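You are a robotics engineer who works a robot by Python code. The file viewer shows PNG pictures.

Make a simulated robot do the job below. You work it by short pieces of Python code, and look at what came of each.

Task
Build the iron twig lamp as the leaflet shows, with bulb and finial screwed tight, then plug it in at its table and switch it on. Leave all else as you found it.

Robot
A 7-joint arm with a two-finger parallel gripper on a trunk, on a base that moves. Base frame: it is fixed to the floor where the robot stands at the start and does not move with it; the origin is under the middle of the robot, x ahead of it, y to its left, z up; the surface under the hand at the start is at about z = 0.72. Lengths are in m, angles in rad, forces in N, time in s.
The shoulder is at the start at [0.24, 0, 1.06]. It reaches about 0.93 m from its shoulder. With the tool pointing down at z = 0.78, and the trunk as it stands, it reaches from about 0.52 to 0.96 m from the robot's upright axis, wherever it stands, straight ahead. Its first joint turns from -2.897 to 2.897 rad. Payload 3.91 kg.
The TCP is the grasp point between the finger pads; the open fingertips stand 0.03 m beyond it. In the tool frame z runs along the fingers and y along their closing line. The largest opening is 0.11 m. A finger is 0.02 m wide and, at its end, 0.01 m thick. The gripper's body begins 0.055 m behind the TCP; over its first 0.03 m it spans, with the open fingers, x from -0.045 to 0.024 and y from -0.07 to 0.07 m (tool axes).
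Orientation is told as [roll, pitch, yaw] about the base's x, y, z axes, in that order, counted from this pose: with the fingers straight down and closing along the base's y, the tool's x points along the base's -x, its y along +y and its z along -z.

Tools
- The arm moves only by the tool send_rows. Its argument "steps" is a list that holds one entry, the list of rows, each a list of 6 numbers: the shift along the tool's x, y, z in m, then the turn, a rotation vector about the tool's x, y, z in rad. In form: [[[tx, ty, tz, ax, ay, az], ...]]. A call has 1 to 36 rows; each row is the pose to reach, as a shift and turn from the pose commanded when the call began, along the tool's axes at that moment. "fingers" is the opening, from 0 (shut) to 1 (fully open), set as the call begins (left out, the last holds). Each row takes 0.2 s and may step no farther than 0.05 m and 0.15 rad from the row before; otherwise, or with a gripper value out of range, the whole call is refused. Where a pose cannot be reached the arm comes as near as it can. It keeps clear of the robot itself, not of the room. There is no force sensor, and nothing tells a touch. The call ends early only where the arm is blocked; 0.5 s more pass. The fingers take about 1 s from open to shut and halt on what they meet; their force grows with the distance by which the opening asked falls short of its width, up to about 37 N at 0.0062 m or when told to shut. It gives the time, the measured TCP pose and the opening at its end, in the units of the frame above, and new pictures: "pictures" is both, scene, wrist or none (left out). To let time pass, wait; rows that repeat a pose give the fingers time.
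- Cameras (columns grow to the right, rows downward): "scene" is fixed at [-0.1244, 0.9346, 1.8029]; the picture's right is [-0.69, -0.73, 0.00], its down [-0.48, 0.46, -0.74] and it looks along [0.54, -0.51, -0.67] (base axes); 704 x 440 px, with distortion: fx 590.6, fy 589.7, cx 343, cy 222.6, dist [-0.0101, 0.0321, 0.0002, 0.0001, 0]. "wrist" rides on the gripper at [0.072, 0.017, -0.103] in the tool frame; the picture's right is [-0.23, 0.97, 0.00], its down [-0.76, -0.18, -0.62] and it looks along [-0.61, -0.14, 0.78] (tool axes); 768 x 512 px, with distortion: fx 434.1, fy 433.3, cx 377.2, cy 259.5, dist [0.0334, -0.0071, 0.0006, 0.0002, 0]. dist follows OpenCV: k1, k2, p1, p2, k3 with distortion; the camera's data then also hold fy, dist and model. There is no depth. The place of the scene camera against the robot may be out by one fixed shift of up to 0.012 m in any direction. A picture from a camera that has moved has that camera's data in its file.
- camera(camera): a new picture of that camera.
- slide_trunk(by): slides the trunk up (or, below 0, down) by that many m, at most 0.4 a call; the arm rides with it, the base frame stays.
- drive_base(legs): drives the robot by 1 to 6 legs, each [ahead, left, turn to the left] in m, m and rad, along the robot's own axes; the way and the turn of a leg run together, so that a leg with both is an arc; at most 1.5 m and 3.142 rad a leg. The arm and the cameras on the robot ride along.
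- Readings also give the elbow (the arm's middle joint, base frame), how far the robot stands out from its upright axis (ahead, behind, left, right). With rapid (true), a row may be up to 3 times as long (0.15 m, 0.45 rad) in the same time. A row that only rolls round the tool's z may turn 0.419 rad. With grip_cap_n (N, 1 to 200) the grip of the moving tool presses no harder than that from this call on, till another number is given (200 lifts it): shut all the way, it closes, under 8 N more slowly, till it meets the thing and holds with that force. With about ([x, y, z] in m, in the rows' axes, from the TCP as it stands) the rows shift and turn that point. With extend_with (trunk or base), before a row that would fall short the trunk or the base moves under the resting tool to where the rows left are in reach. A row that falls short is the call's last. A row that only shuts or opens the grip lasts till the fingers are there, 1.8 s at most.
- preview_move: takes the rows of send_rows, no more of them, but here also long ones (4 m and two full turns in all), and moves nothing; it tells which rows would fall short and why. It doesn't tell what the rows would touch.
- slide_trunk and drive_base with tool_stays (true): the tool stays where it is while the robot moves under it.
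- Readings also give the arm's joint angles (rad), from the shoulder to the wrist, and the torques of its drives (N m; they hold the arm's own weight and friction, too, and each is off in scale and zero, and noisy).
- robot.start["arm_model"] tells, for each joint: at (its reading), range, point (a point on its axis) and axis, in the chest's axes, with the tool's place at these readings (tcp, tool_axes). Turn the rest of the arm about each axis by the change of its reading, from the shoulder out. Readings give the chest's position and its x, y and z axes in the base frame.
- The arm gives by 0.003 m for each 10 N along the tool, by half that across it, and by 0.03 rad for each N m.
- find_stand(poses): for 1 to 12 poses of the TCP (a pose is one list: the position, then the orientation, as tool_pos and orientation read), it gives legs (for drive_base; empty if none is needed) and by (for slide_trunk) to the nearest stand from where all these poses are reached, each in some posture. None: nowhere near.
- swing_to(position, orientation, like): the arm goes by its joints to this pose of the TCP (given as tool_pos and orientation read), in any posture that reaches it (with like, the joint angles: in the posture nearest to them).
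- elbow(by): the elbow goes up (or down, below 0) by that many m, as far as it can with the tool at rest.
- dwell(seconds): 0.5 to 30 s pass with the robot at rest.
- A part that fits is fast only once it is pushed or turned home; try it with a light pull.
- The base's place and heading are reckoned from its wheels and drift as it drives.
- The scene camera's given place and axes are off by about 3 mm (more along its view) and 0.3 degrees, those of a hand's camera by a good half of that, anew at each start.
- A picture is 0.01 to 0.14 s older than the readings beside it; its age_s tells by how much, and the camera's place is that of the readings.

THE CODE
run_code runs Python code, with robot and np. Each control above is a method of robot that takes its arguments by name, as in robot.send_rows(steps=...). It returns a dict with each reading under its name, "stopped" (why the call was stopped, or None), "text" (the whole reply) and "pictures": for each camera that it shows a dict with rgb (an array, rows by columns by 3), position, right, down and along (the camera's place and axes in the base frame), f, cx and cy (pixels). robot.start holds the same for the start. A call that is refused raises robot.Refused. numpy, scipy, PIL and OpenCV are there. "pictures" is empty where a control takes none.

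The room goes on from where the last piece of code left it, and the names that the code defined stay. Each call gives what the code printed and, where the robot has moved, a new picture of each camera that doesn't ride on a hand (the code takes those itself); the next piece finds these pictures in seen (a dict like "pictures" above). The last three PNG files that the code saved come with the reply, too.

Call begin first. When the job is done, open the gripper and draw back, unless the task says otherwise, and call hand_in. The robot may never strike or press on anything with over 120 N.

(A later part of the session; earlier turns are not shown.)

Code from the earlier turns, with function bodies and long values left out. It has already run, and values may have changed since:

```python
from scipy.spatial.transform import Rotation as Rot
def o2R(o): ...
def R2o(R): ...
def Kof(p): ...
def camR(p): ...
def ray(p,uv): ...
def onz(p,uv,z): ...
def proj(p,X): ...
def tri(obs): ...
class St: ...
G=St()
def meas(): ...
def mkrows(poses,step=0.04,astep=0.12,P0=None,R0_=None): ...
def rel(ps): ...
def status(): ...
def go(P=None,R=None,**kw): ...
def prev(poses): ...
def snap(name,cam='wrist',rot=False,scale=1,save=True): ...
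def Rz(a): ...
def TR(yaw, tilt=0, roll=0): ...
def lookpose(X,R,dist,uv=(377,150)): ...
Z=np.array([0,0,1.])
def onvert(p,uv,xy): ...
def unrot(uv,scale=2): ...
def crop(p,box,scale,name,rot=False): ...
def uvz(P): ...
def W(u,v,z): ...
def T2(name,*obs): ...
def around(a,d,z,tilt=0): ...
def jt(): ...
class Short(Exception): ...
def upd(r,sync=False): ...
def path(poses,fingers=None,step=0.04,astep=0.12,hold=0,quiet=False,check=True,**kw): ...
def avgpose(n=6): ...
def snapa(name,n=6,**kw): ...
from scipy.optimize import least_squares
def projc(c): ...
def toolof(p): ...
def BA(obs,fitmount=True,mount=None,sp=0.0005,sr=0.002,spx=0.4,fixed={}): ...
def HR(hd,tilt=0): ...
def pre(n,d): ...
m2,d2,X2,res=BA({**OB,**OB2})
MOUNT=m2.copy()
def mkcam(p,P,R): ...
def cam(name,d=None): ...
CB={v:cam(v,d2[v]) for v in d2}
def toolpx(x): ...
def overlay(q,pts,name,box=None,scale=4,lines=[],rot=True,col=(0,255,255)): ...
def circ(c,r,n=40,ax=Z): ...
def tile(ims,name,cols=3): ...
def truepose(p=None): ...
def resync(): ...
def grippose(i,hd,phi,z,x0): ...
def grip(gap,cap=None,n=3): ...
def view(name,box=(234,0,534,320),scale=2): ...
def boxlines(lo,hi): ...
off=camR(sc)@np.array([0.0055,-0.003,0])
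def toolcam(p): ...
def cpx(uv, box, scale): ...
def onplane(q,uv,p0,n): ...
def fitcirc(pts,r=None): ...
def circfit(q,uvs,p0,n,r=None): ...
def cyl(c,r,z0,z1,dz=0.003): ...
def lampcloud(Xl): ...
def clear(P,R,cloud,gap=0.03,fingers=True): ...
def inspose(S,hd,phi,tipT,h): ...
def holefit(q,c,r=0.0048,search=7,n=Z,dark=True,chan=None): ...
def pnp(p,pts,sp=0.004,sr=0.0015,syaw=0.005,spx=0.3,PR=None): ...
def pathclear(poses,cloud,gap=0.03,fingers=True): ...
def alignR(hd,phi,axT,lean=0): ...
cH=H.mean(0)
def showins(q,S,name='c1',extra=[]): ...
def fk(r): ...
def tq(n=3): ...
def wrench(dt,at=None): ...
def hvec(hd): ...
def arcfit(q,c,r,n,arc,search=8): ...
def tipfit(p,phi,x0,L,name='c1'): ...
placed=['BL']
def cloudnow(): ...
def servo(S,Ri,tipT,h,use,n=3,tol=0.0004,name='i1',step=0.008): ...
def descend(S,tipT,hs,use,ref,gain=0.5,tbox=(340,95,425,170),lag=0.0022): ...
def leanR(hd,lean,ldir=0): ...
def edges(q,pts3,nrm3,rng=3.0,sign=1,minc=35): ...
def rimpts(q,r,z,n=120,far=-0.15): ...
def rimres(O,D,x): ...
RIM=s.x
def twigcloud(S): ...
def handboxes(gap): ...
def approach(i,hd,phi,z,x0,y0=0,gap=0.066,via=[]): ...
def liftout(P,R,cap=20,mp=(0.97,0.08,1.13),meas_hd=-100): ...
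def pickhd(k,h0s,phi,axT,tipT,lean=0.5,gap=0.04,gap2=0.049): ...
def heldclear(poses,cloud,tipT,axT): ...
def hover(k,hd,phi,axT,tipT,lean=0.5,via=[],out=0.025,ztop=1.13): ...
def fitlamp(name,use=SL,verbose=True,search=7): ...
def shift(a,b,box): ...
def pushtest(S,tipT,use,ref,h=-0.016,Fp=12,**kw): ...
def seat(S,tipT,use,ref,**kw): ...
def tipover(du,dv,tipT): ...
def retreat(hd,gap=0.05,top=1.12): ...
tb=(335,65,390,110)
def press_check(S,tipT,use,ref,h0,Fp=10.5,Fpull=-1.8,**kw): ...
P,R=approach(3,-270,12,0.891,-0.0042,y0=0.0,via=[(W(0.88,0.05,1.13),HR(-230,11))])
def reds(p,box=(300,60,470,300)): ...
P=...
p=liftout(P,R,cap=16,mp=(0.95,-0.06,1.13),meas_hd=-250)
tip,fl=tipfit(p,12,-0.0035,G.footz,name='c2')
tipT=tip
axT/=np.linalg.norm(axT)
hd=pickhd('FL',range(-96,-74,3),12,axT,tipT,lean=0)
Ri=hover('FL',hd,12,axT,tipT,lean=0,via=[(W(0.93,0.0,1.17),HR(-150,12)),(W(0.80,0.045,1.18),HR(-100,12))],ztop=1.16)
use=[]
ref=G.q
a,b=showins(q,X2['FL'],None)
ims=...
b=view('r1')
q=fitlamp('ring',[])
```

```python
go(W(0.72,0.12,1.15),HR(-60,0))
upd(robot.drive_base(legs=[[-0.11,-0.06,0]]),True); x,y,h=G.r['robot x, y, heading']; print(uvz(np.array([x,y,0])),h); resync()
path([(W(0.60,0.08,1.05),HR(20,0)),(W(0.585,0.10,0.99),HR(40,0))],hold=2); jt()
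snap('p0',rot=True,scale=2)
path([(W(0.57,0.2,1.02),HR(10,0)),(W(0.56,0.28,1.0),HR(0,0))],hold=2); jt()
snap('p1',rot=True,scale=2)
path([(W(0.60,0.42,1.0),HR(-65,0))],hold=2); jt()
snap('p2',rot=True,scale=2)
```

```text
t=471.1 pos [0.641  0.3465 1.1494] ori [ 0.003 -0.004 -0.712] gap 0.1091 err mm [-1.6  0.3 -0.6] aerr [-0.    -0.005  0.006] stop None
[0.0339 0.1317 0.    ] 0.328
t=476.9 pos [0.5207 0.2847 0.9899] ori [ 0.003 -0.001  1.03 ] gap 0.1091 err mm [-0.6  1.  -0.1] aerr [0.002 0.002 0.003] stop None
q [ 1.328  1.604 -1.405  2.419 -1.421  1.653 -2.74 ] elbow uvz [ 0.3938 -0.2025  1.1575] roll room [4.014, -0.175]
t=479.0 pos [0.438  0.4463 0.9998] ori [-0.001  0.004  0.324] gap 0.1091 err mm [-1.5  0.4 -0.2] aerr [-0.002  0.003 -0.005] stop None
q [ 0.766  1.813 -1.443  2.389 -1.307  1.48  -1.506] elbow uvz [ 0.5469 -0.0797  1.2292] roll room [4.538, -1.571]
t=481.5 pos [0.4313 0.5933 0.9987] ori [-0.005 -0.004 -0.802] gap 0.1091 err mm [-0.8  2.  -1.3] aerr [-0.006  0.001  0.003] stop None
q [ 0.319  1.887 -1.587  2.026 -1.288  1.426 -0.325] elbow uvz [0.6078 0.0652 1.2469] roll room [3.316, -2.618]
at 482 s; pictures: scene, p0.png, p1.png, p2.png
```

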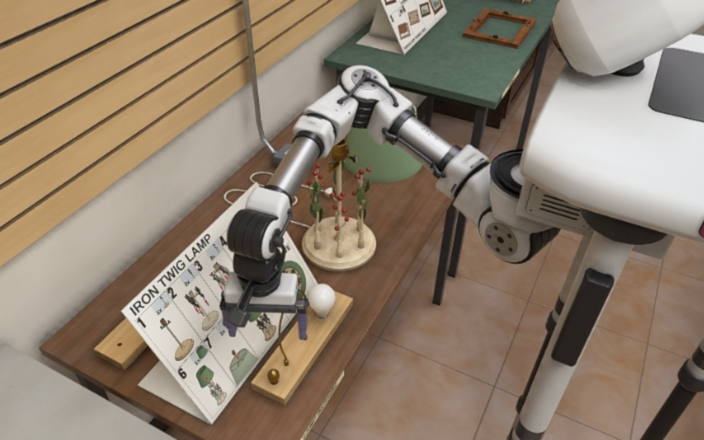

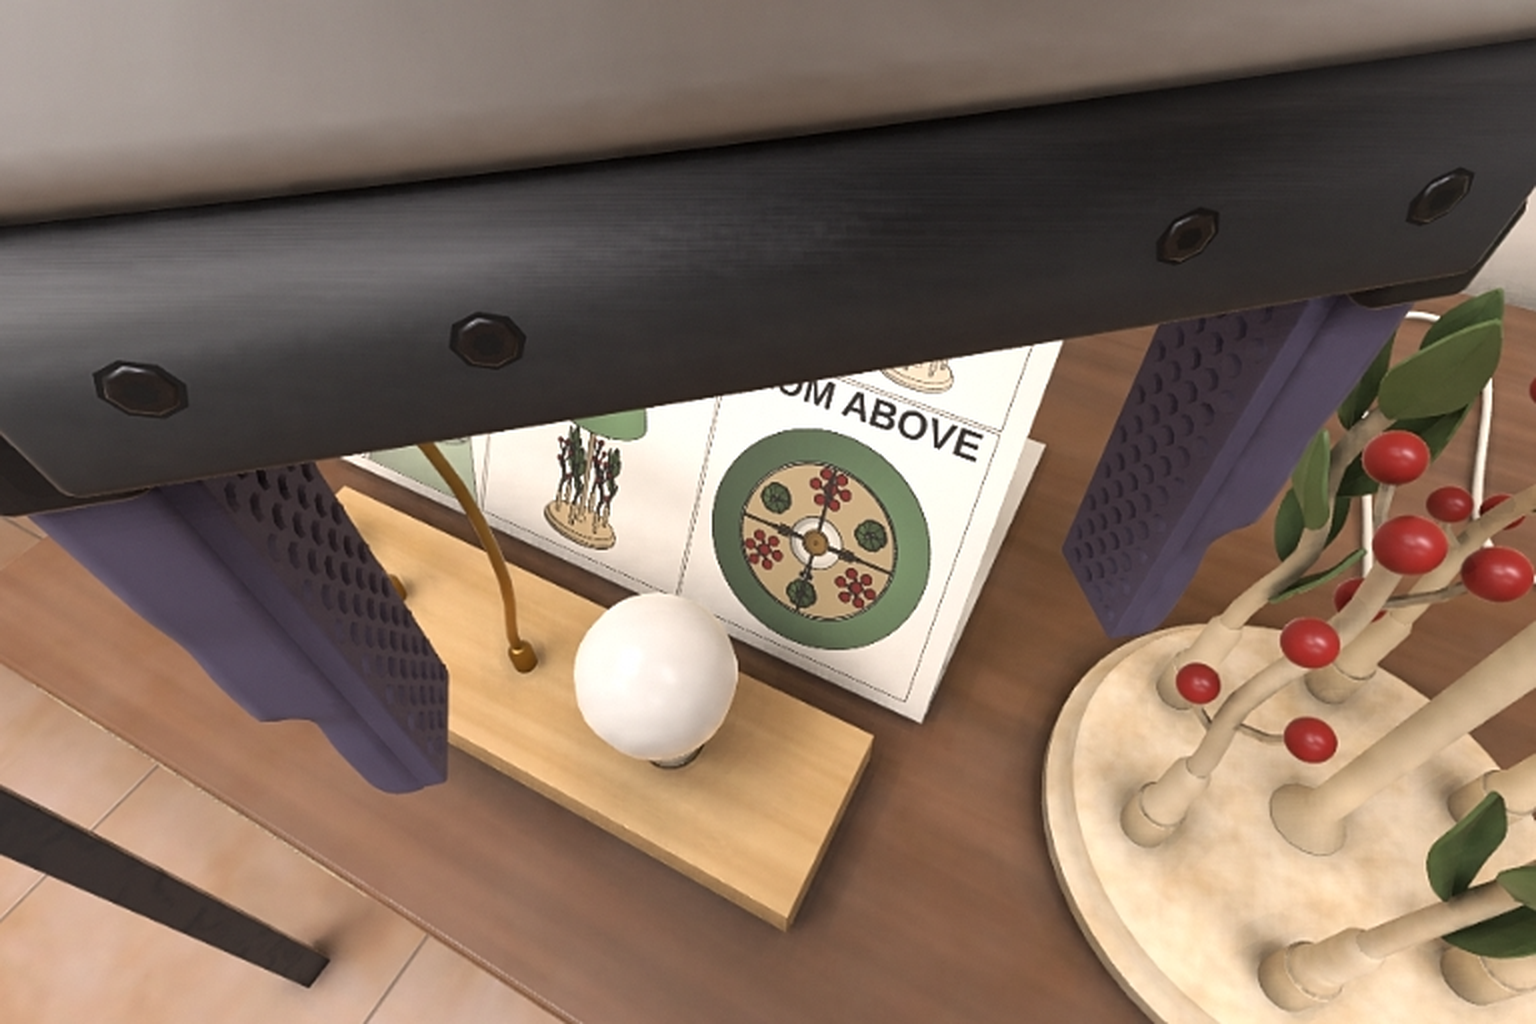

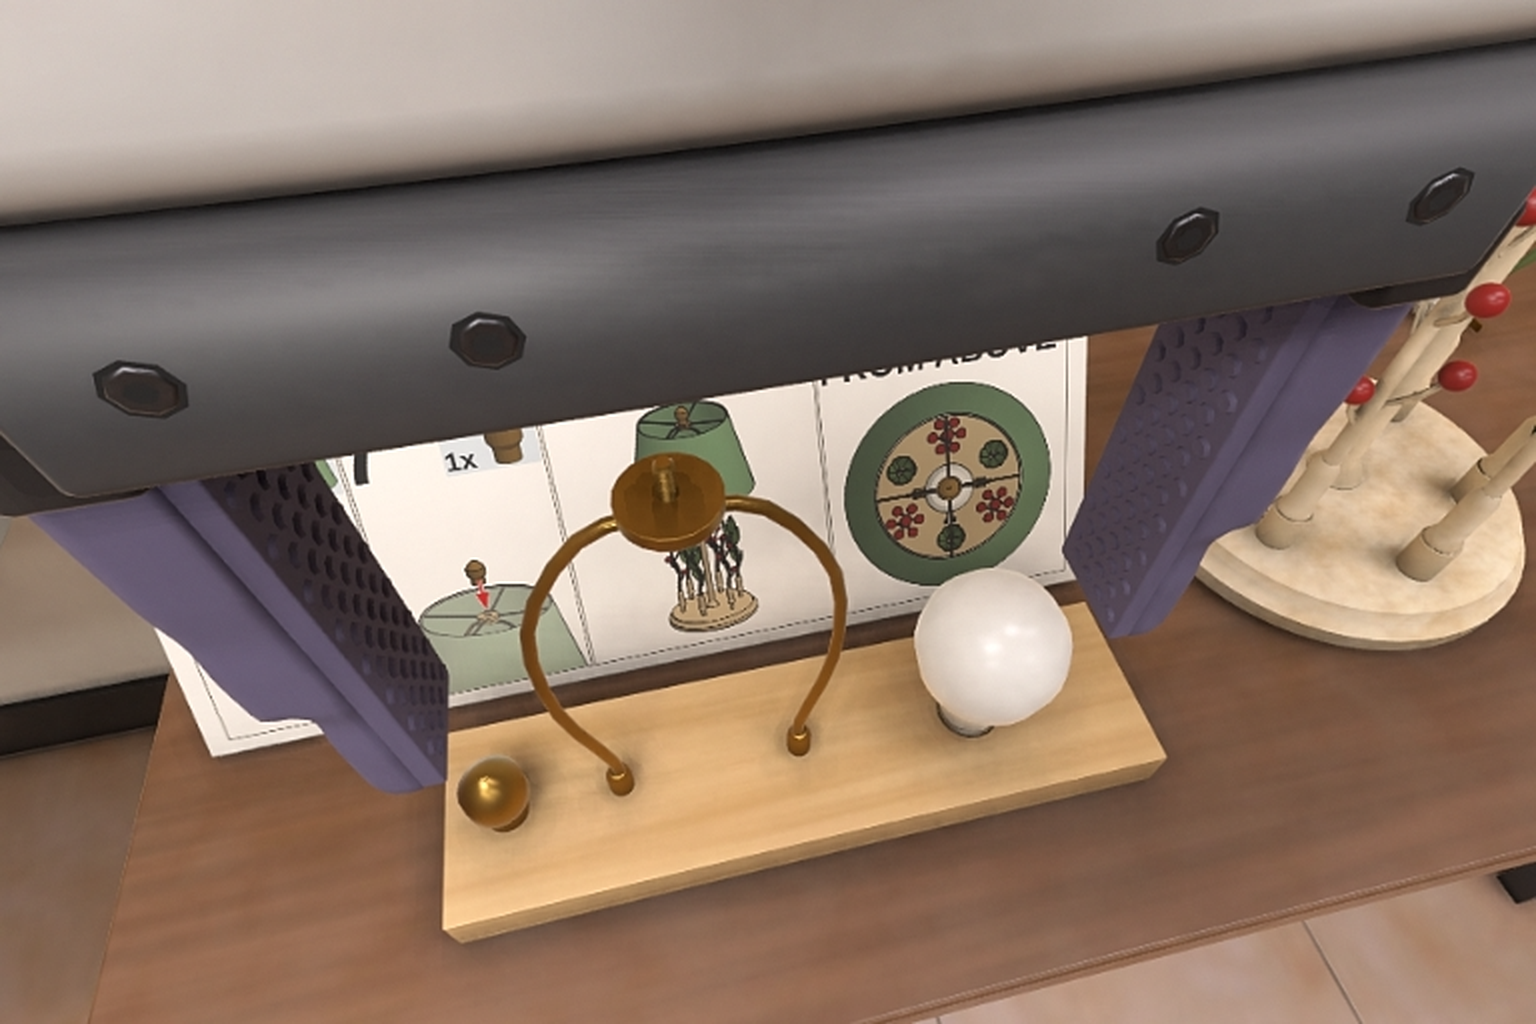

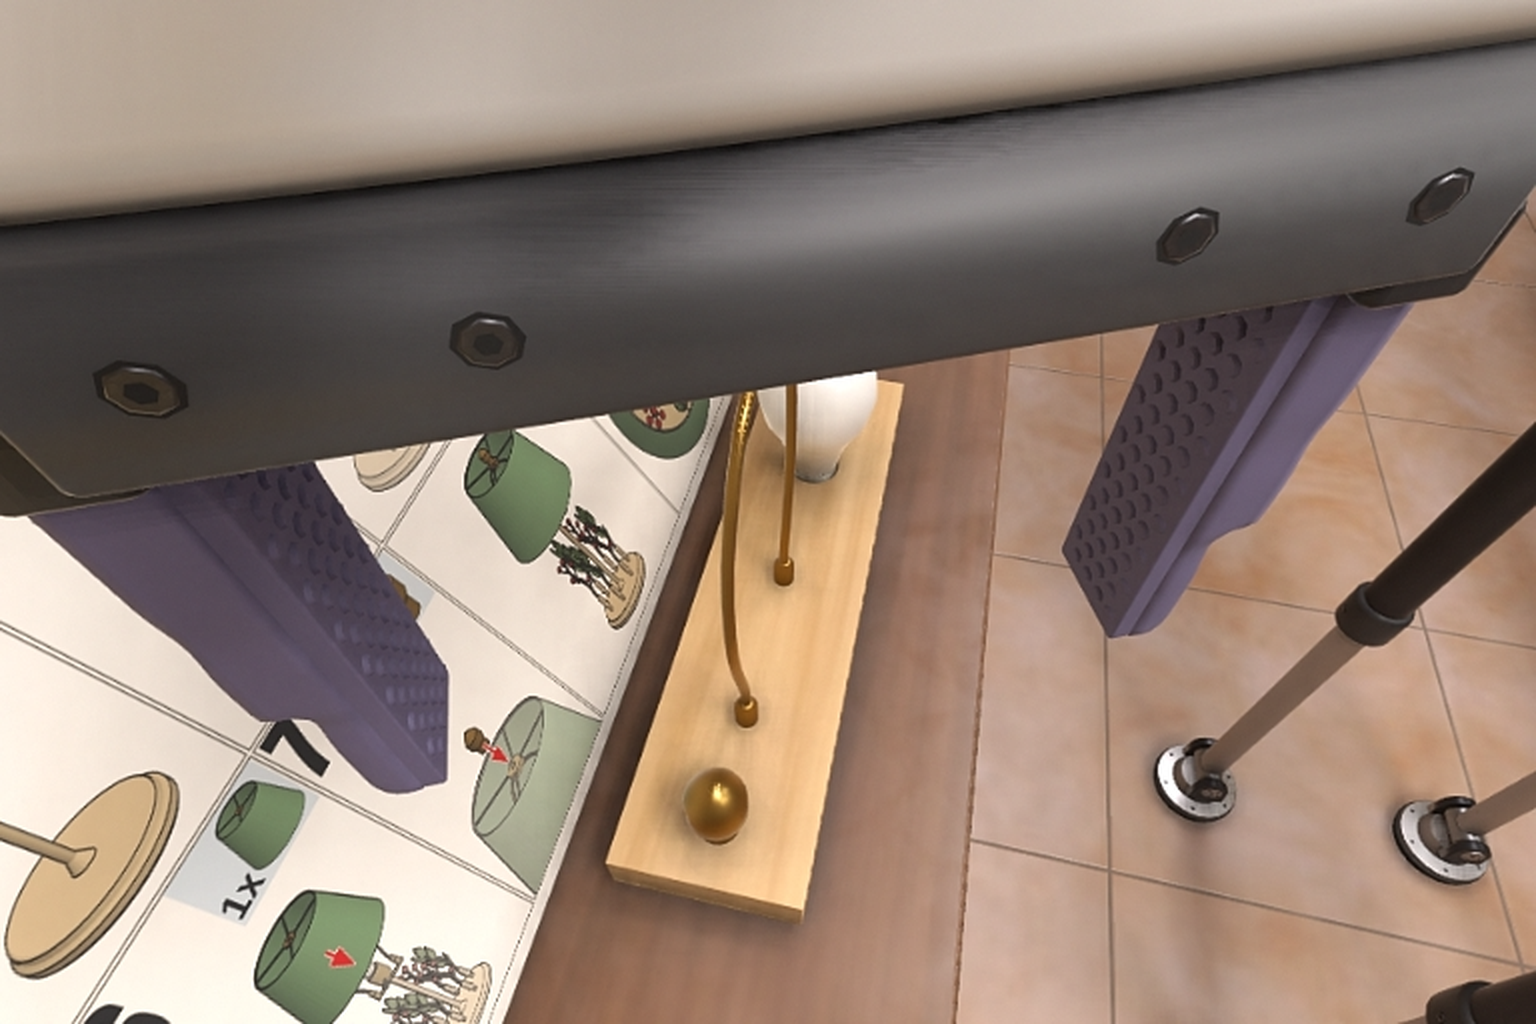

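```python
OB3=dict(
p0=dict(rfr=(788,923),rbr=(873,739),rbl=(346,485),hR=(522,654),bulb=(656,676),fa=(816,542)),
p1=dict(rfr=(1166,757),rfl=(444,929),hR=(799,737),hL=(620,776),bulb=(994,647),fin=(494,793),fa=(949,487)),
p2=dict(rfr=(904,383),rfl=(802,911),rbl=(607,863),hR=(785,568),hL=(747,708),fin=(716,805)))
OB3={v:{n:unrot(uv) for n,uv in o.items()} for v,o in OB3.items()}
_,d4,X4,res=BA(OB3,fitmount=False,mount=MOUNT)
for n in X4: print(n,uvz(X4[n]))
print({v:np.abs(res[v]).max().round(2) for v in res})
CB.update({v:cam(v,d4[v]) for v in d4})
def sph(q,c,r):
    d=c-q['position'];D=np.linalg.norm(d);d/=D; return circ(c-d*r*r/D,r*np.sqrt(1-r*r/D/D),60,d)
ims=[overlay(CB[v],[X4['bulb']],None,scale=4,box=tuple(int(a) for a in np.r_[proj(CB[v],[X4['bulb']])[0]-65,proj(CB[v],[X4['bulb']])[0]+65]),lines=[sph(CB[v],X4['bulb'],0.03),circ(np.r_[X4['bulb'][:2],0.745],0.0135)]) for v in ('p0','p1','p2')]
ims+=[overlay(CB[v],[X4['fin']],None,scale=8,lines=[sph(CB[v],X4['fin'],0.013)]) for v in ('p1','p2')]
tile(ims,'c1',3)
```

```text
code14:42: RuntimeWarning: invalid value encountered in sqrt
  cov=np.linalg.inv(s.jac.T@s.jac); G.basd=np.sqrt(np.diag(cov))
bulb [0.6314 0.1783 0.8039]
fa [0.7268 0.158  0.7845]
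fin [0.6357 0.3793 0.7639]
hL [0.6351 0.3314 0.7527]
hR [0.6338 0.2556 0.7538]
rbl [0.6753 0.4038 0.7452]
rbr [  6.2503   1.4095 -11.9384]
rfl [0.5963 0.4045 0.7418]
rfr [0.5921 0.1033 0.7447]
{'p0': np.float64(0.76), 'p1': np.float64(0.6), 'p2': np.float64(0.5)}
at 482 s; pictures: c1.png
```

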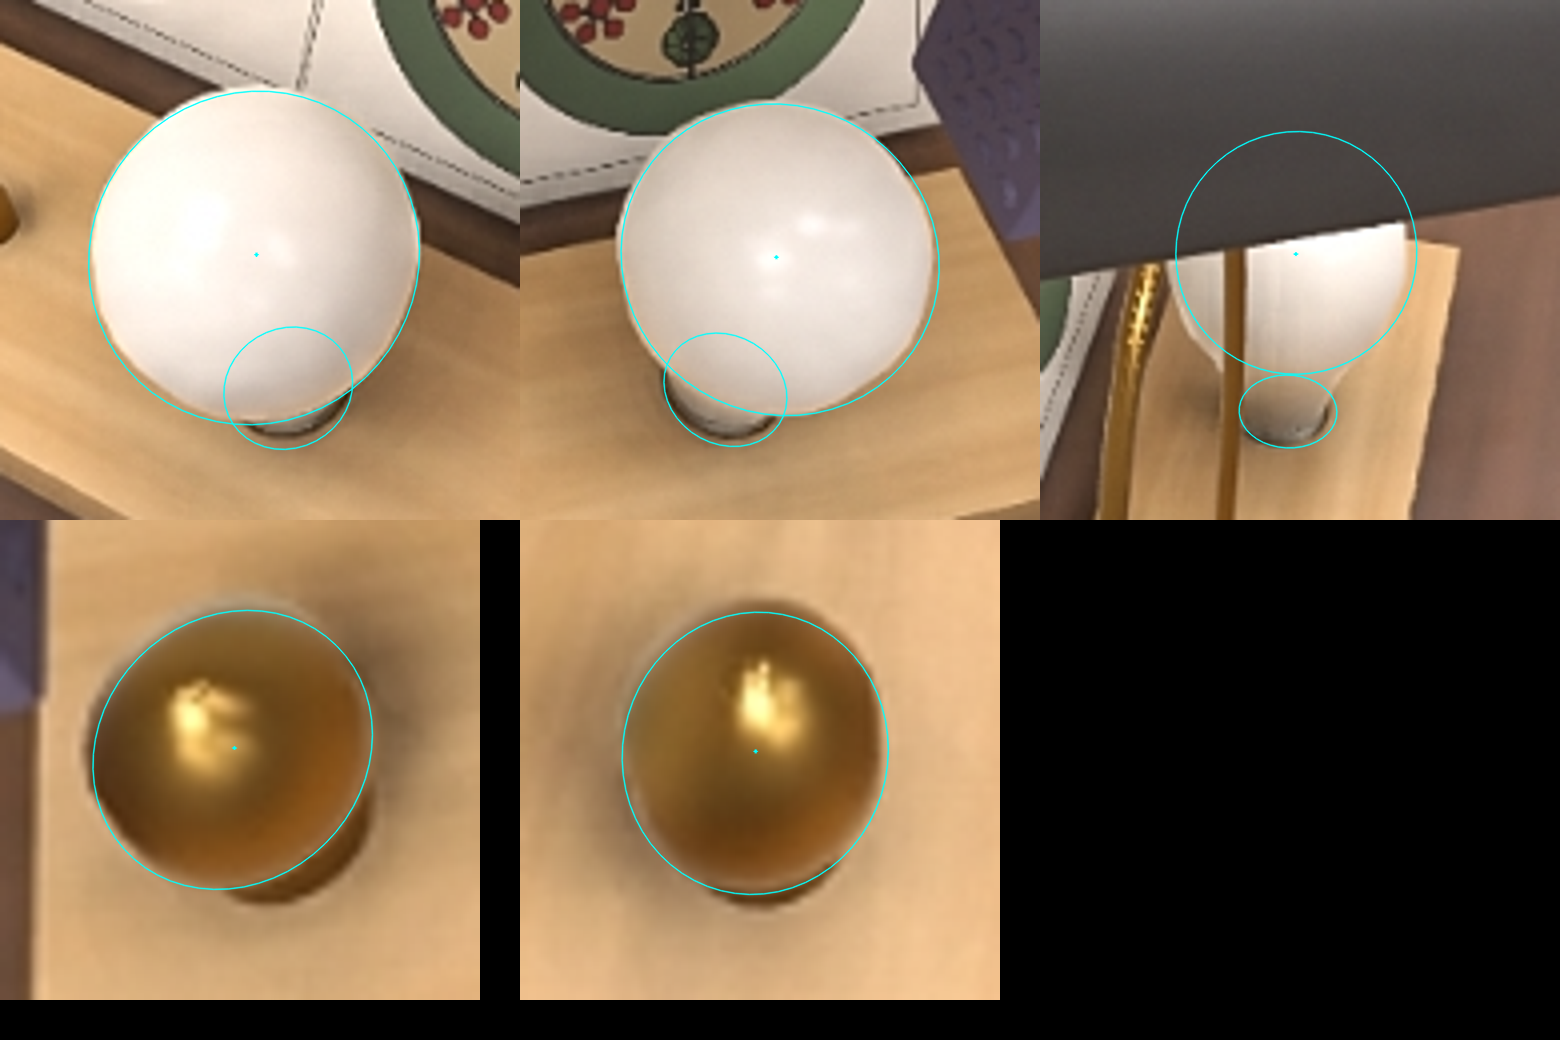

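```python
def silfit(qs,c,r,fixr=False,chan=lambda g:g[...,2]/(g[...,0]+3)*200,sign=1,minc=12,arc=None,rng=4):
    for it in range(4):
        E=[]
        for q in qs:
            P_=sph(q,c,r)[:-1]; N_=P_-P_.mean(0); N_/=np.linalg.norm(N_,axis=1)[:,None]
            k=(P_[:,2]-c[2])>-0.004; P_,N_=P_[k],N_[k]
            q2=dict(q); g=chan(q['rgb'].astype(float)); q2['rgb']=np.dstack([g,g,g])
            E+=[ray(q,uv) for i,uv in edges(q2,P_,N_,rng=rng,sign=sign,minc=minc)]
        O=np.array([e[0] for e in E]);D=np.array([e[1] for e in E])
        s=least_squares(lambda x:np.r_[(np.linalg.norm(np.cross(x[:3]-O,D),axis=1)-x[3])/0.0003,(x[3]-r)/(1e-6 if fixr else 0.003)],np.r_[c,r],loss='cauchy',x_scale=1e-3); c,r=s.x[:3],s.x[3]
    print(uvz(c),r,len(E),np.median(np.abs(s.fun))*0.3); return c,r
cb,rb=silfit([CB['p0'],CB['p1'],CB['p2']],W(0.633,0.179,0.803),0.03)
ims=[overlay(CB[v],[cb],None,scale=4,box=tuple(int(a) for a in np.r_[proj(CB[v],[cb])[0]-60,proj(CB[v],[cb])[0]+60]),lines=[sph(CB[v],cb,rb),circ(np.r_[cb[:2],0.745],0.0135)]) for v in ('p0','p1','p2')]
tile(ims,'c1',3)
hc=(X4['hL']+X4['hR'])/2; hs=(X4['hL']-X4['hR']);hs[2]=0;hs/=np.linalg.norm(hs); hn=np.cross(hs,Z)
HP=[onplane(CB['p1'],unrot(uv),hc,hn) for uv in [(801,715),(822,680),(838,640),(838,585),(815,540),(775,510),(728,501),(610,522),(565,552),(535,600),(527,655),(550,707),(612,760),(668,503),(663,463)]]
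for x in HP: print(round((x-hc)@hs,4),round(x[2],4))
```

```text
[0.6327 0.1787 0.8037] 0.02992309140166156 56 0.15341010554923917
-0.0386 0.7752
-0.0463 0.8025
-0.051 0.8314
-0.049 0.8679
-0.0403 0.8953
-0.0281 0.9132
-0.0151 0.9208
0.017 0.9204
0.0306 0.9107
0.043 0.8905
0.0517 0.8613
0.052 0.8243
0.0386 0.7702
0.001 0.9243
0.0007 0.9404
at 482 s; pictures: c1.png
```

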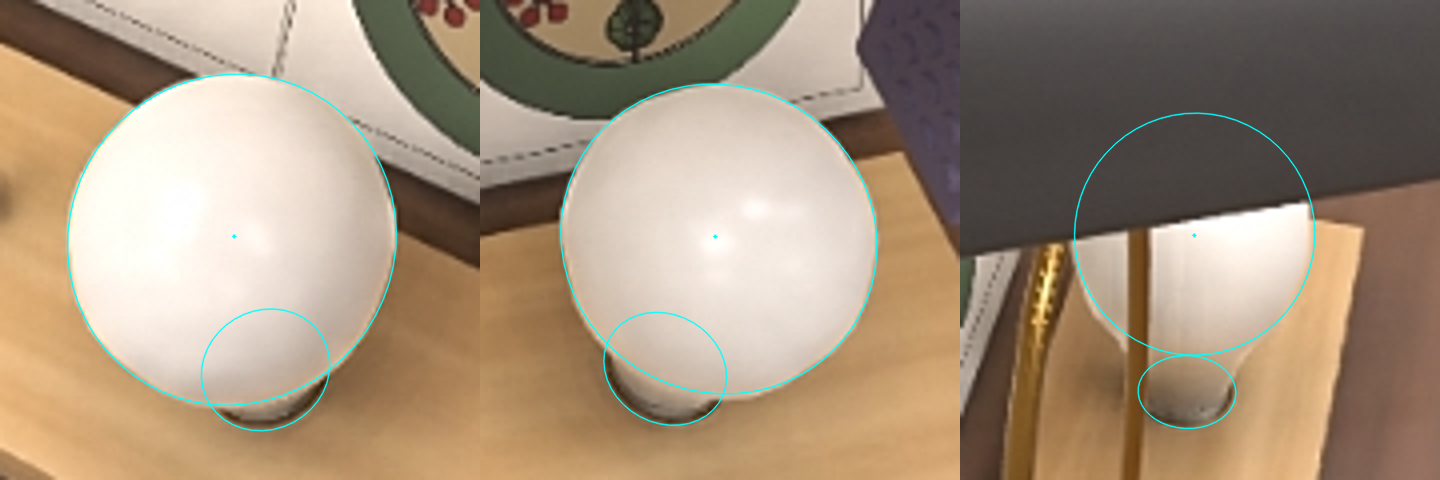

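```python
prof=np.array([(0.038,0.745),(0.038,0.772),(0.0463,0.8025),(0.052,0.835),(0.0505,0.865),(0.0415,0.893),(0.029,0.912),(0.016,0.9206),(0,0.923)])
tt=np.linspace(0,len(prof)-1,80); pr=np.c_[np.interp(tt,range(len(prof)),prof[:,0]),np.interp(tt,range(len(prof)),prof[:,1])]
def harpcloud(c,s,dz=0): 
    c0=np.r_[c[:2],0]; return np.vstack([c0+np.outer(pr[:,0]*k,s)+np.outer(pr[:,1]+dz,Z) for k in (1,-1)]+[cyl(c0,0.016,0.921+dz,0.925+dz),cyl(c0,0.003,0.925+dz,0.94+dz)])
HARP=harpcloud(hc,hs)
C=np.vstack([cloudnow(),HARP])
print([(h_,round(1000*min(clear(cb+Z*dz,HR(h_),C,0.08) for dz in (0,0.03,0.06,0.1)))) for h_ in range(0,100,10)])
Rb=HR(50)
pl=[(W(0.60,0.36,1.03),HR(-30)),(np.r_[cb[:2],1.03],Rb),(cb+Z*0.07,Rb)]
print(pathclear(pl,C,0.08)); path(pl,fingers=0.08/0.11,hold=2); jt(); resync(); go(cb+Z*0.04,Rb,hold=2,step=0.015)
p=snap('bl0',save=False); q=mkcam(p,*truepose(p)); c2,_=silfit([q,CB['p1'],CB['p0']],cb,0.03,fixr=True)
overlay(q,[cb],'c1',box=(200,0,560,320),scale=3,lines=[sph(q,cb,0.03),circ(np.r_[cb[:2],0.745],0.0135)]);
```

```text
[(0, 6), (10, 5), (20, 2), (30, 9), (40, 18), (50, 25), (60, 19), (70, 16), (80, 18), (90, 19)]
0.038928400012287284
t=486.4 pos [0.5394 0.377  0.871 ] ori [-0.002 -0.001  1.201] gap 0.0798 err mm [-1.6  3.4 -2.7] aerr [ 0.    -0.002 -0.001] stop None
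q [ 1.028  1.436 -1.691  2.265 -1.752  1.566 -2.765] elbow uvz [ 0.4857 -0.1501  1.088 ] roll room [5.76, -0.175]
t=487.3 pos [0.5411 0.3725 0.846 ] ori [-0.002 -0.001  1.201] gap 0.0798 err mm [ 0.1 -1.1  2.3] aerr [ 0.    -0.002 -0.001] stop None
[0.6329 0.1786 0.8034] 0.029999994109559294 75 0.2118407290959256
at 487 s; pictures: scene, c1.png
```

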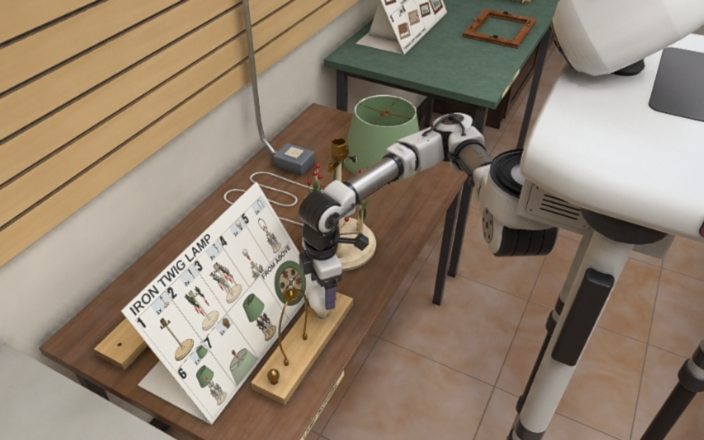

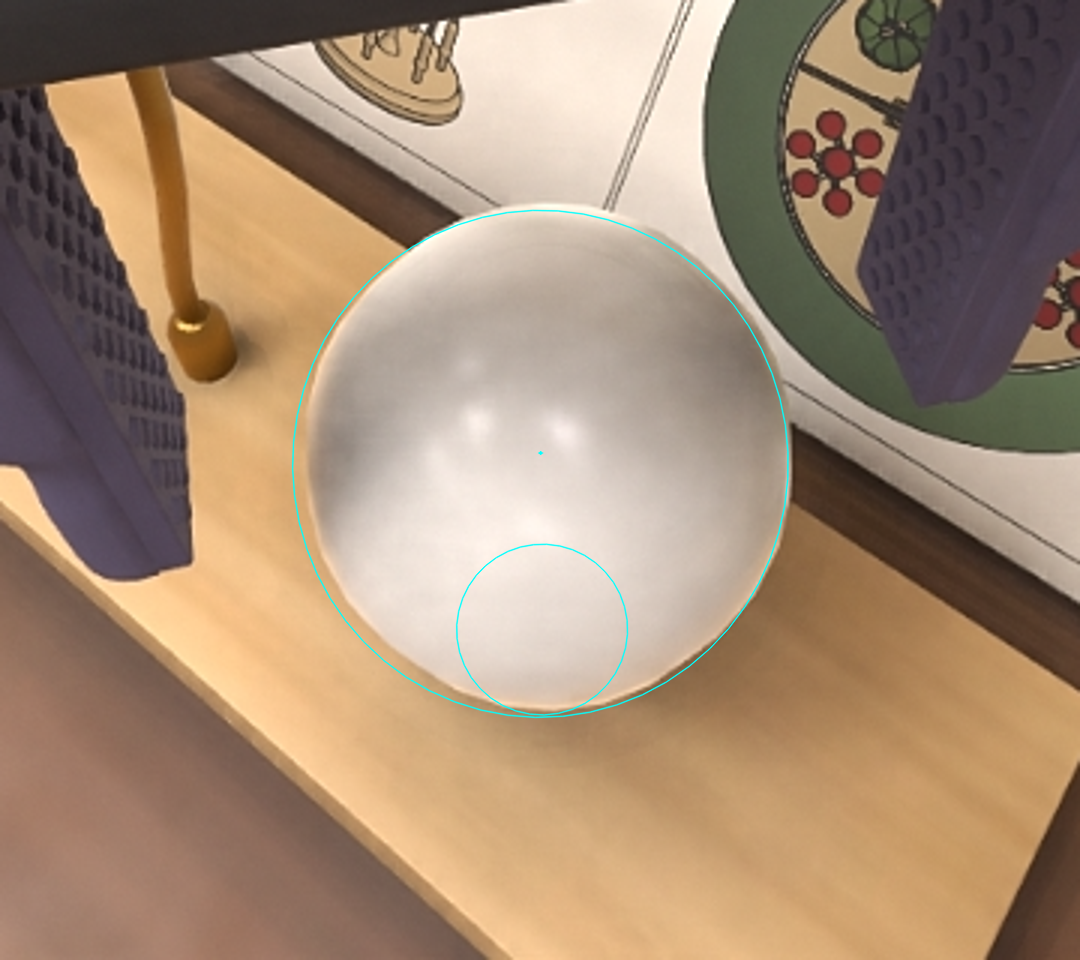

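```python
Pt,Rt=q['TP'],q['TRm']
cB=onz(q,cpx((549,448),(767-559,511-319),3),0.8037); print(uvz(cB),uvz(cb))
G.P,G.R=Pt,Rt
Pb=cB.copy(); Pb[2]=0.803
go(Pb,Rb,step=0.012,hold=2); a=view('bl1'); print(uvz(truepose()[0]))
grip(0,cap=5,n=7); b=view('bl2'); tile([a,b],'c1',2)
```

```text
[0.6339 0.1782 0.8037] [0.6327 0.1787 0.8037]
t=488.6 pos [0.5398 0.3747 0.8041] ori [ 0.009 -0.002  1.201] gap 0.0798 err mm [-2.5  1.2  1.1] aerr [ 0.005  0.008 -0.001] stop None
[0.6329 0.1783 0.8035]
gap asked 0 got 0.0589 None
at 492 s; pictures: scene, c1.png
```

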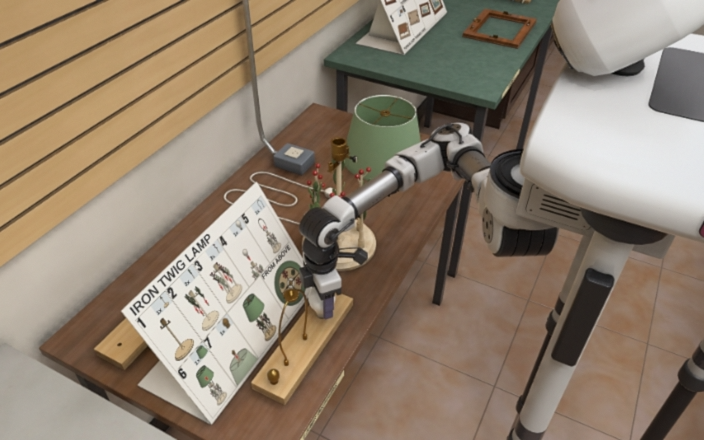

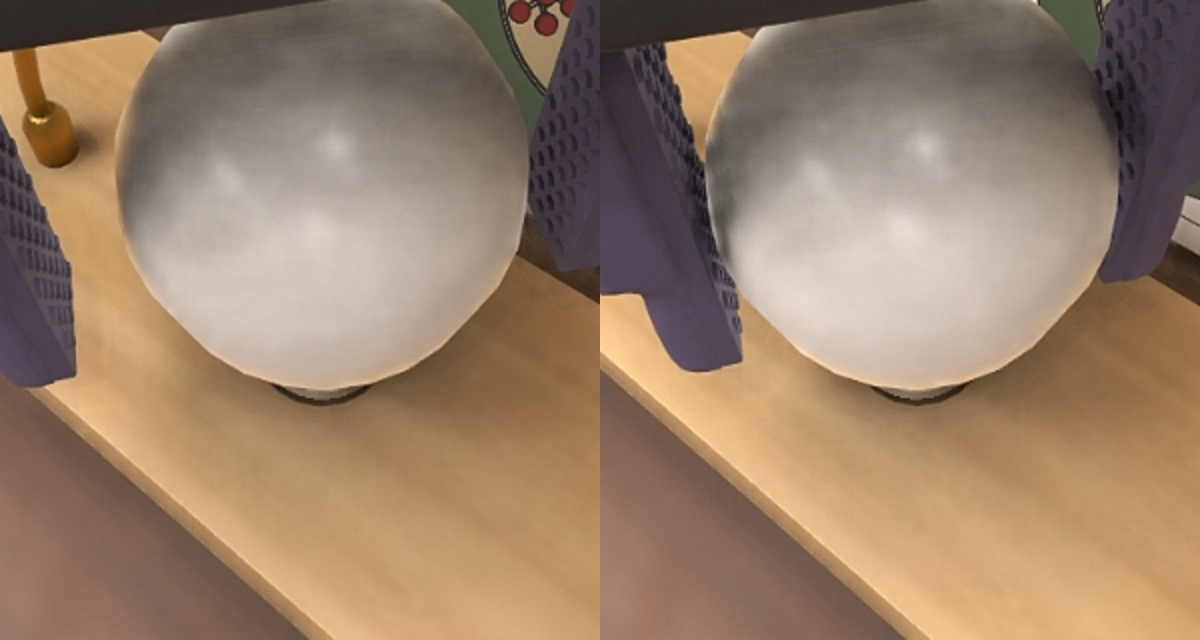

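```python
grip(0,cap=14,n=4)
go(Pb+Z*0.035,Rb,step=0.006,quiet=True); a=view('bl3')
path([(Pb+Z*0.22,Rb),(W(0.56,0.22,1.10),HR(20))],step=0.03,hold=3); jt()
b=view('bl4'); tile([a,b],'c1',2)
sc=snap('bs0',cam='scene',save=False); Pt,Rt=truepose()
c=proj(sc,[Pt])[0];box=(int(c[0]-40),int(c[1]-40),int(c[0]+40),int(c[1]+50))
overlay(sc,[Pt+off+Rt@np.array([0,0,z_]) for z_ in (0,0.06,0.08)],'c2',box=box,scale=10,rot=False,lines=[sph(sc,Pt+off,0.0295),circ(Pt+off+Rt@np.array([0,0,0.078]),0.013)]);
```

```text
gap asked 0 got 0.0586 None
t=497.8 pos [0.4569 0.3874 1.1017] ori [0.007 0.005 0.678] gap 0.0586 err mm [-2.  -1.7  1.7] aerr [ 0.002  0.008 -0.   ] stop None
q [ 0.997  1.855 -1.131  2.347 -1.052  1.662 -2.046] elbow uvz [ 0.4843 -0.1315  1.2548] roll room [5.236, -1.047]
at 498 s; pictures: scene, c1.png, c2.png
```

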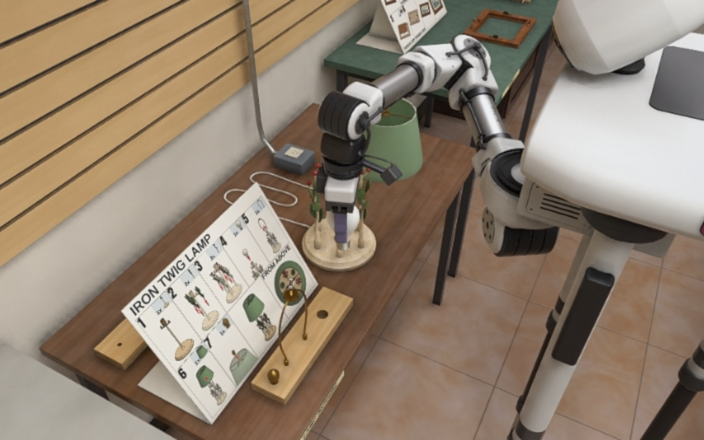

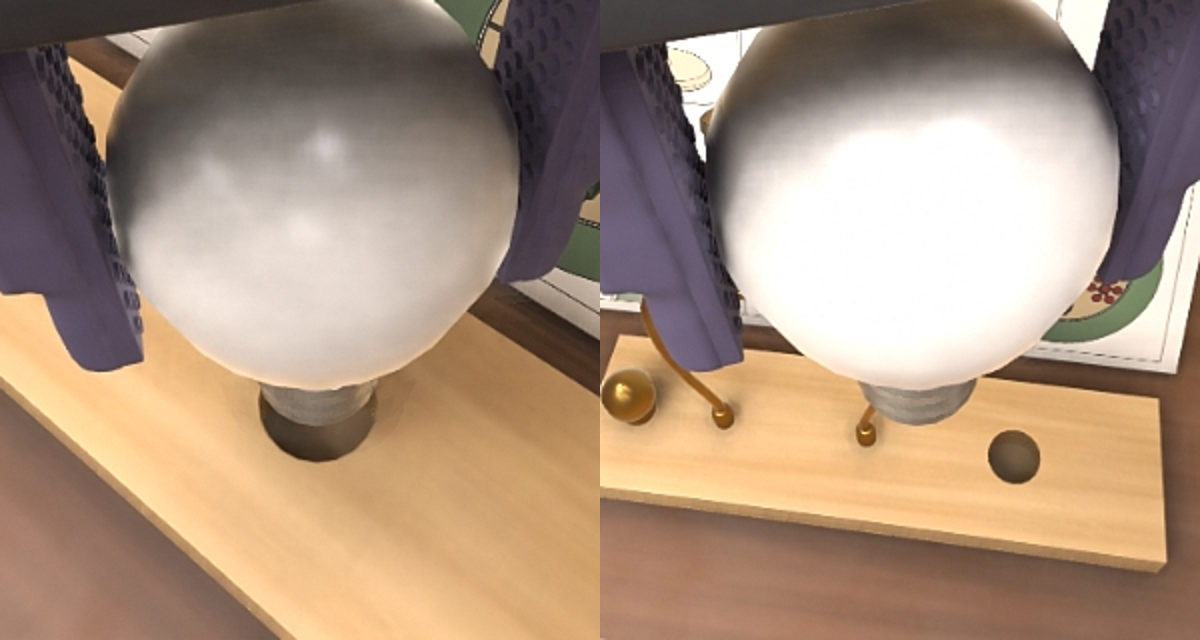

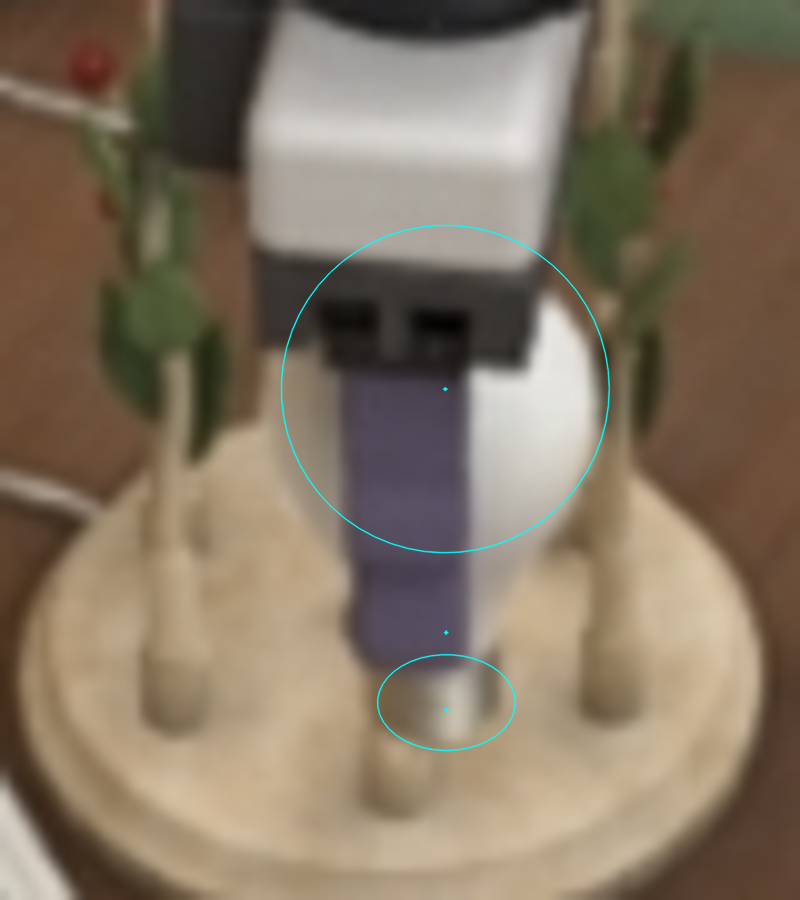

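```python
tc=toolcam(G.pics['bl4'])
def vpx(uv): return np.array([533-((uv[0]+.5)/2-.5),319-((uv[1]+.5)/2-.5)])
pts=[vpx(u) for u in [(107,165),(113,230),(140,288),(200,355),(260,382),(312,389),(380,377),(450,335),(497,277),(517,200),(515,135),(495,70),(440,5),(130,85),(178,27)]]
O=np.array([ray(tc,u)[0] for u in pts]);D=np.array([ray(tc,u)[1] for u in pts])
s=least_squares(lambda x:np.linalg.norm(np.cross(x-O,D),axis=1)-0.0296,[0,0,0.],x_scale=1e-3); print(s.x,np.round(s.fun*1000,1))
crop(G.pics['bl4'],(350,370,440,420),14,'c1',rot=True)
S0=robot.start['pictures']['scene']
```

```text
[ 0.0011  0.0009 -0.0002] [ 0.   0.  -0.3  0.3  0.3  0.3  0.1 -0.2 -0.1 -0.6 -0.4  0.4  0.9 -0.1 -0.5]
at 498 s; pictures: c1.png
```

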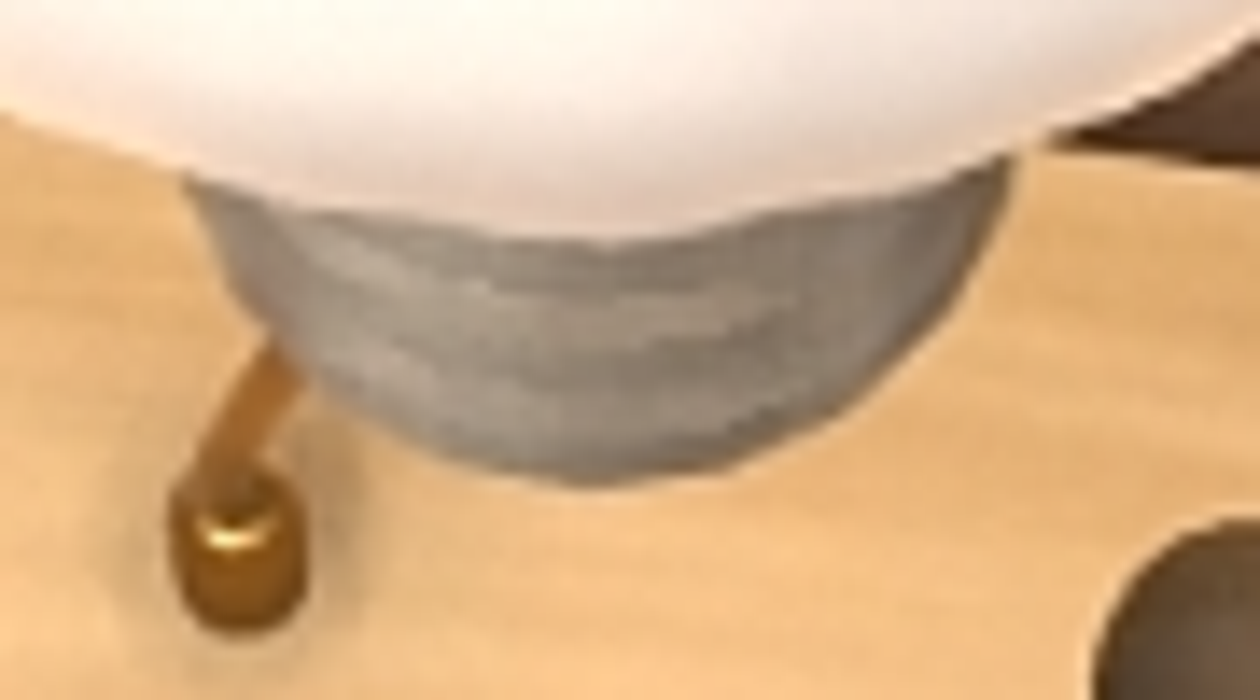

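```python
bp=[cpx(u,(350,370),14) for u in [(240,305),(340,405),(480,470),(590,488),(720,470),(850,400),(960,275)]]
for z_ in (0.068,0.072,0.076,0.08): print(z_,circfit(tc,bp,np.array([0,0,z_]),Z),circfit(tc,bp,np.array([0,0,z_]),Z,0.013)[0])
SO=X2['so'].copy(); SO[:2]=cH[:2]
path([(W(0.60,0.10,1.19),HR(10)),(np.r_[(SO-hvec(10)*0.045)[:2],1.17],HR(10))],step=0.03,hold=3); jt()
G.loff=np.zeros(3); q=fitlamp('bs1',[])
overlay(q,[SO],'c1',box=(200,0,560,320),scale=3,lines=[circ(SO,0.0183),circ(SO,0.0143),circ(X2['cL'],0.0055),circ(X2['cR'],0.0055),circ(np.r_[cH[:2],RIM[1]],RIM[0],100)]);
```

```text
0.068 (array([0.0013, 0.0007, 0.068 ]), np.float64(0.012372842646983786), np.float64(6.331018162956774e-05)) [0.0005 0.0005 0.068 ]
0.072 (array([-0.0004,  0.0003,  0.072 ]), np.float64(0.012659688560723598), np.float64(6.477794244428778e-05)) [-0.0008  0.0002  0.072 ]
0.076 (array([-0.002 , -0.0001,  0.076 ]), np.float64(0.012946534422348516), np.float64(6.624569347303197e-05)) [-0.0021 -0.0001  0.076 ]
0.08 (array([-0.0037, -0.0005,  0.08  ]), np.float64(0.013233380295290368), np.float64(6.771344554186258e-05)) [-0.0034 -0.0005  0.08  ]
t=501.1 pos [0.6612 0.1536 1.1695] ori [0.001 0.006 0.502] gap 0.0586 err mm [-0.4  0.1 -0.5] aerr [-0.002  0.006 -0.002] stop None
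q [ 1.405  1.855 -1.182  1.765 -1.196  1.885 -2.838] elbow uvz [ 0.3614 -0.1936  1.2513] roll room [0.873, -0.175]
n 0 [] rim 99 85 corr [ 1.4  0.3  0.2  0.  -0.2 -0. ]
at 501 s; pictures: scene, c1.png
```

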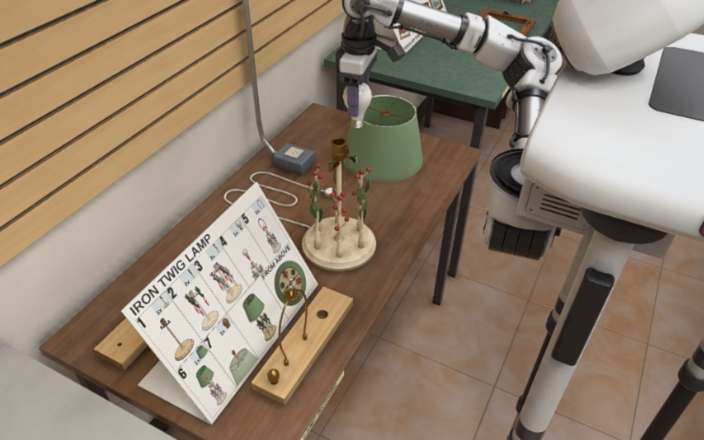

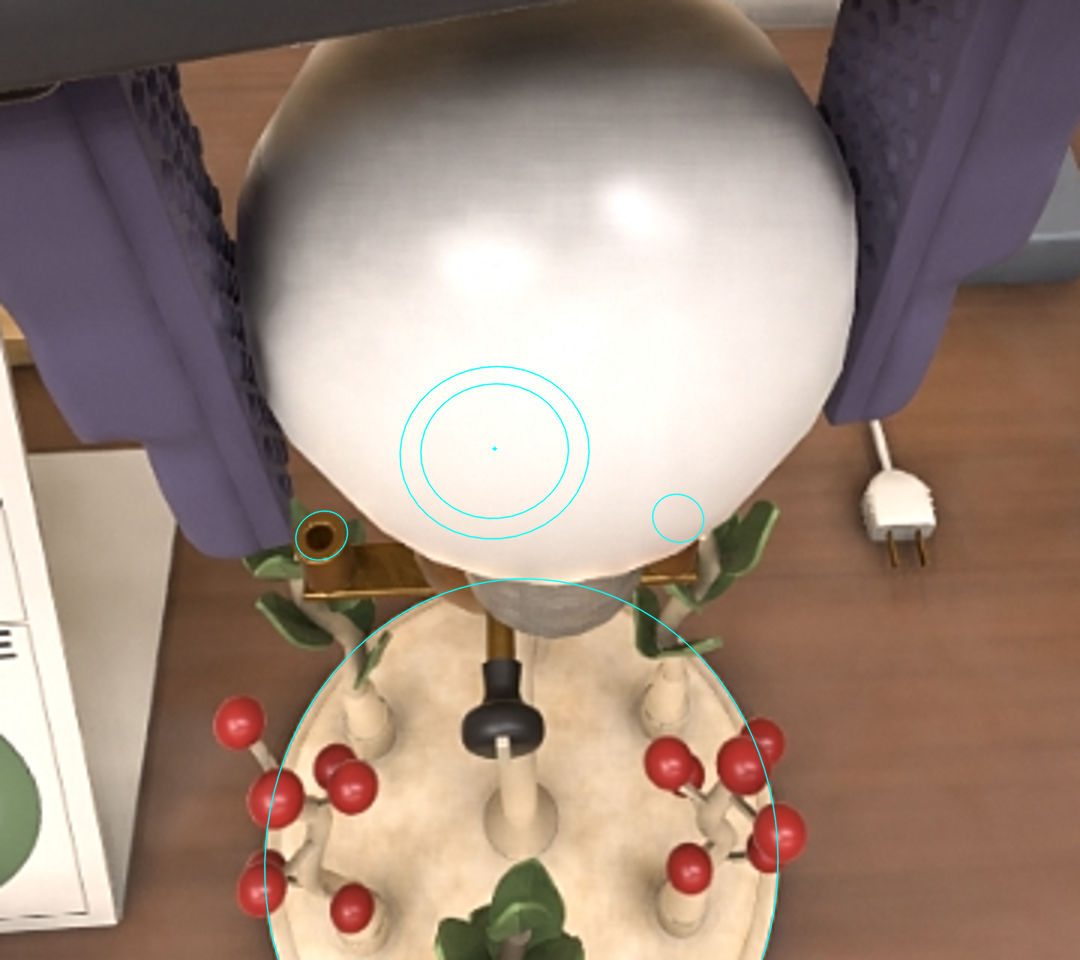

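```python
G.loff=np.array([0.0008,0.0,0.0])
def fittop(name,verbose=True,search=5,extra=[]):
    p=snap(name,save=False); P0,R0_=truepose(p); P0=P0+G.loff; q=mkcam(p,P0,R0_); pts=[]
    for k in ('cL','cR'):
        uv0=proj(q,[X2[k]])[0]
        if not(8<uv0[0]<760 and 8<uv0[1]<290): continue
        uv,sc_,rms,lo=holefit(q,X2[k],r=0.0029,search=search,chan=lambda g:40*np.log(g[...,0]+4))
        ok=sc_>18 and rms<0.35 and lo>5
        if verbose: print(k,(uv-uv0).round(1),round(sc_,1),round(rms,2),round(lo,1),ok)
        if ok: pts.append((X2[k],uv))
    if not pts: print('no cups'); return q
    P,R,x,e=pnp(p,pts,PR=(P0,R0_),syaw=0.003)
    if verbose: print('corr',(x*1000).round(1),round(e,2))
    return mkcam(p,P,R)
Rs=HR(12)
G.P,G.R=truepose(); G.P=G.P+G.loff
go(SO+Z*0.10,Rs,step=0.015,hold=3); jt()
q=fittop('bs2'); print(uvz(q['TP']-SO),Rot.from_matrix(q['TRm']@Rs.T).as_rotvec())
def showtop(q,name='c1',box=(270,30,470,180),scale=5): return overlay(q,[SO],name,box=box,scale=scale,lines=[circ(SO,0.0185),circ(SO,0.0143),circ(X2['cL'],0.0055),circ(X2['cR'],0.0055)])
showtop(q);
```

```text
t=502.6 pos [0.7004 0.1765 1.1431] ori [-0.002  0.     0.536] gap 0.0586 err mm [-0.6  1.3 -1. ] aerr [-0.002 -0.001 -0.002] stop None
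q [ 1.299  1.829 -1.255  1.688 -1.267  1.843 -2.875] elbow uvz [ 0.3994 -0.1853  1.2423] roll room [1.745, -0.175]
cL [ 0.2 -0.8] 28.8 0.08 21.3 True
cR [ 0.3 -1.1] 41.9 0.1 36.3 True
corr [ 0.4 -0.   0.3 -0.1 -0.   1. ] 0.07
[ 0.0011 -0.0001  0.0999] [-0.0018 -0.002  -0.0018]
at 503 s; pictures: scene, c1.png
```

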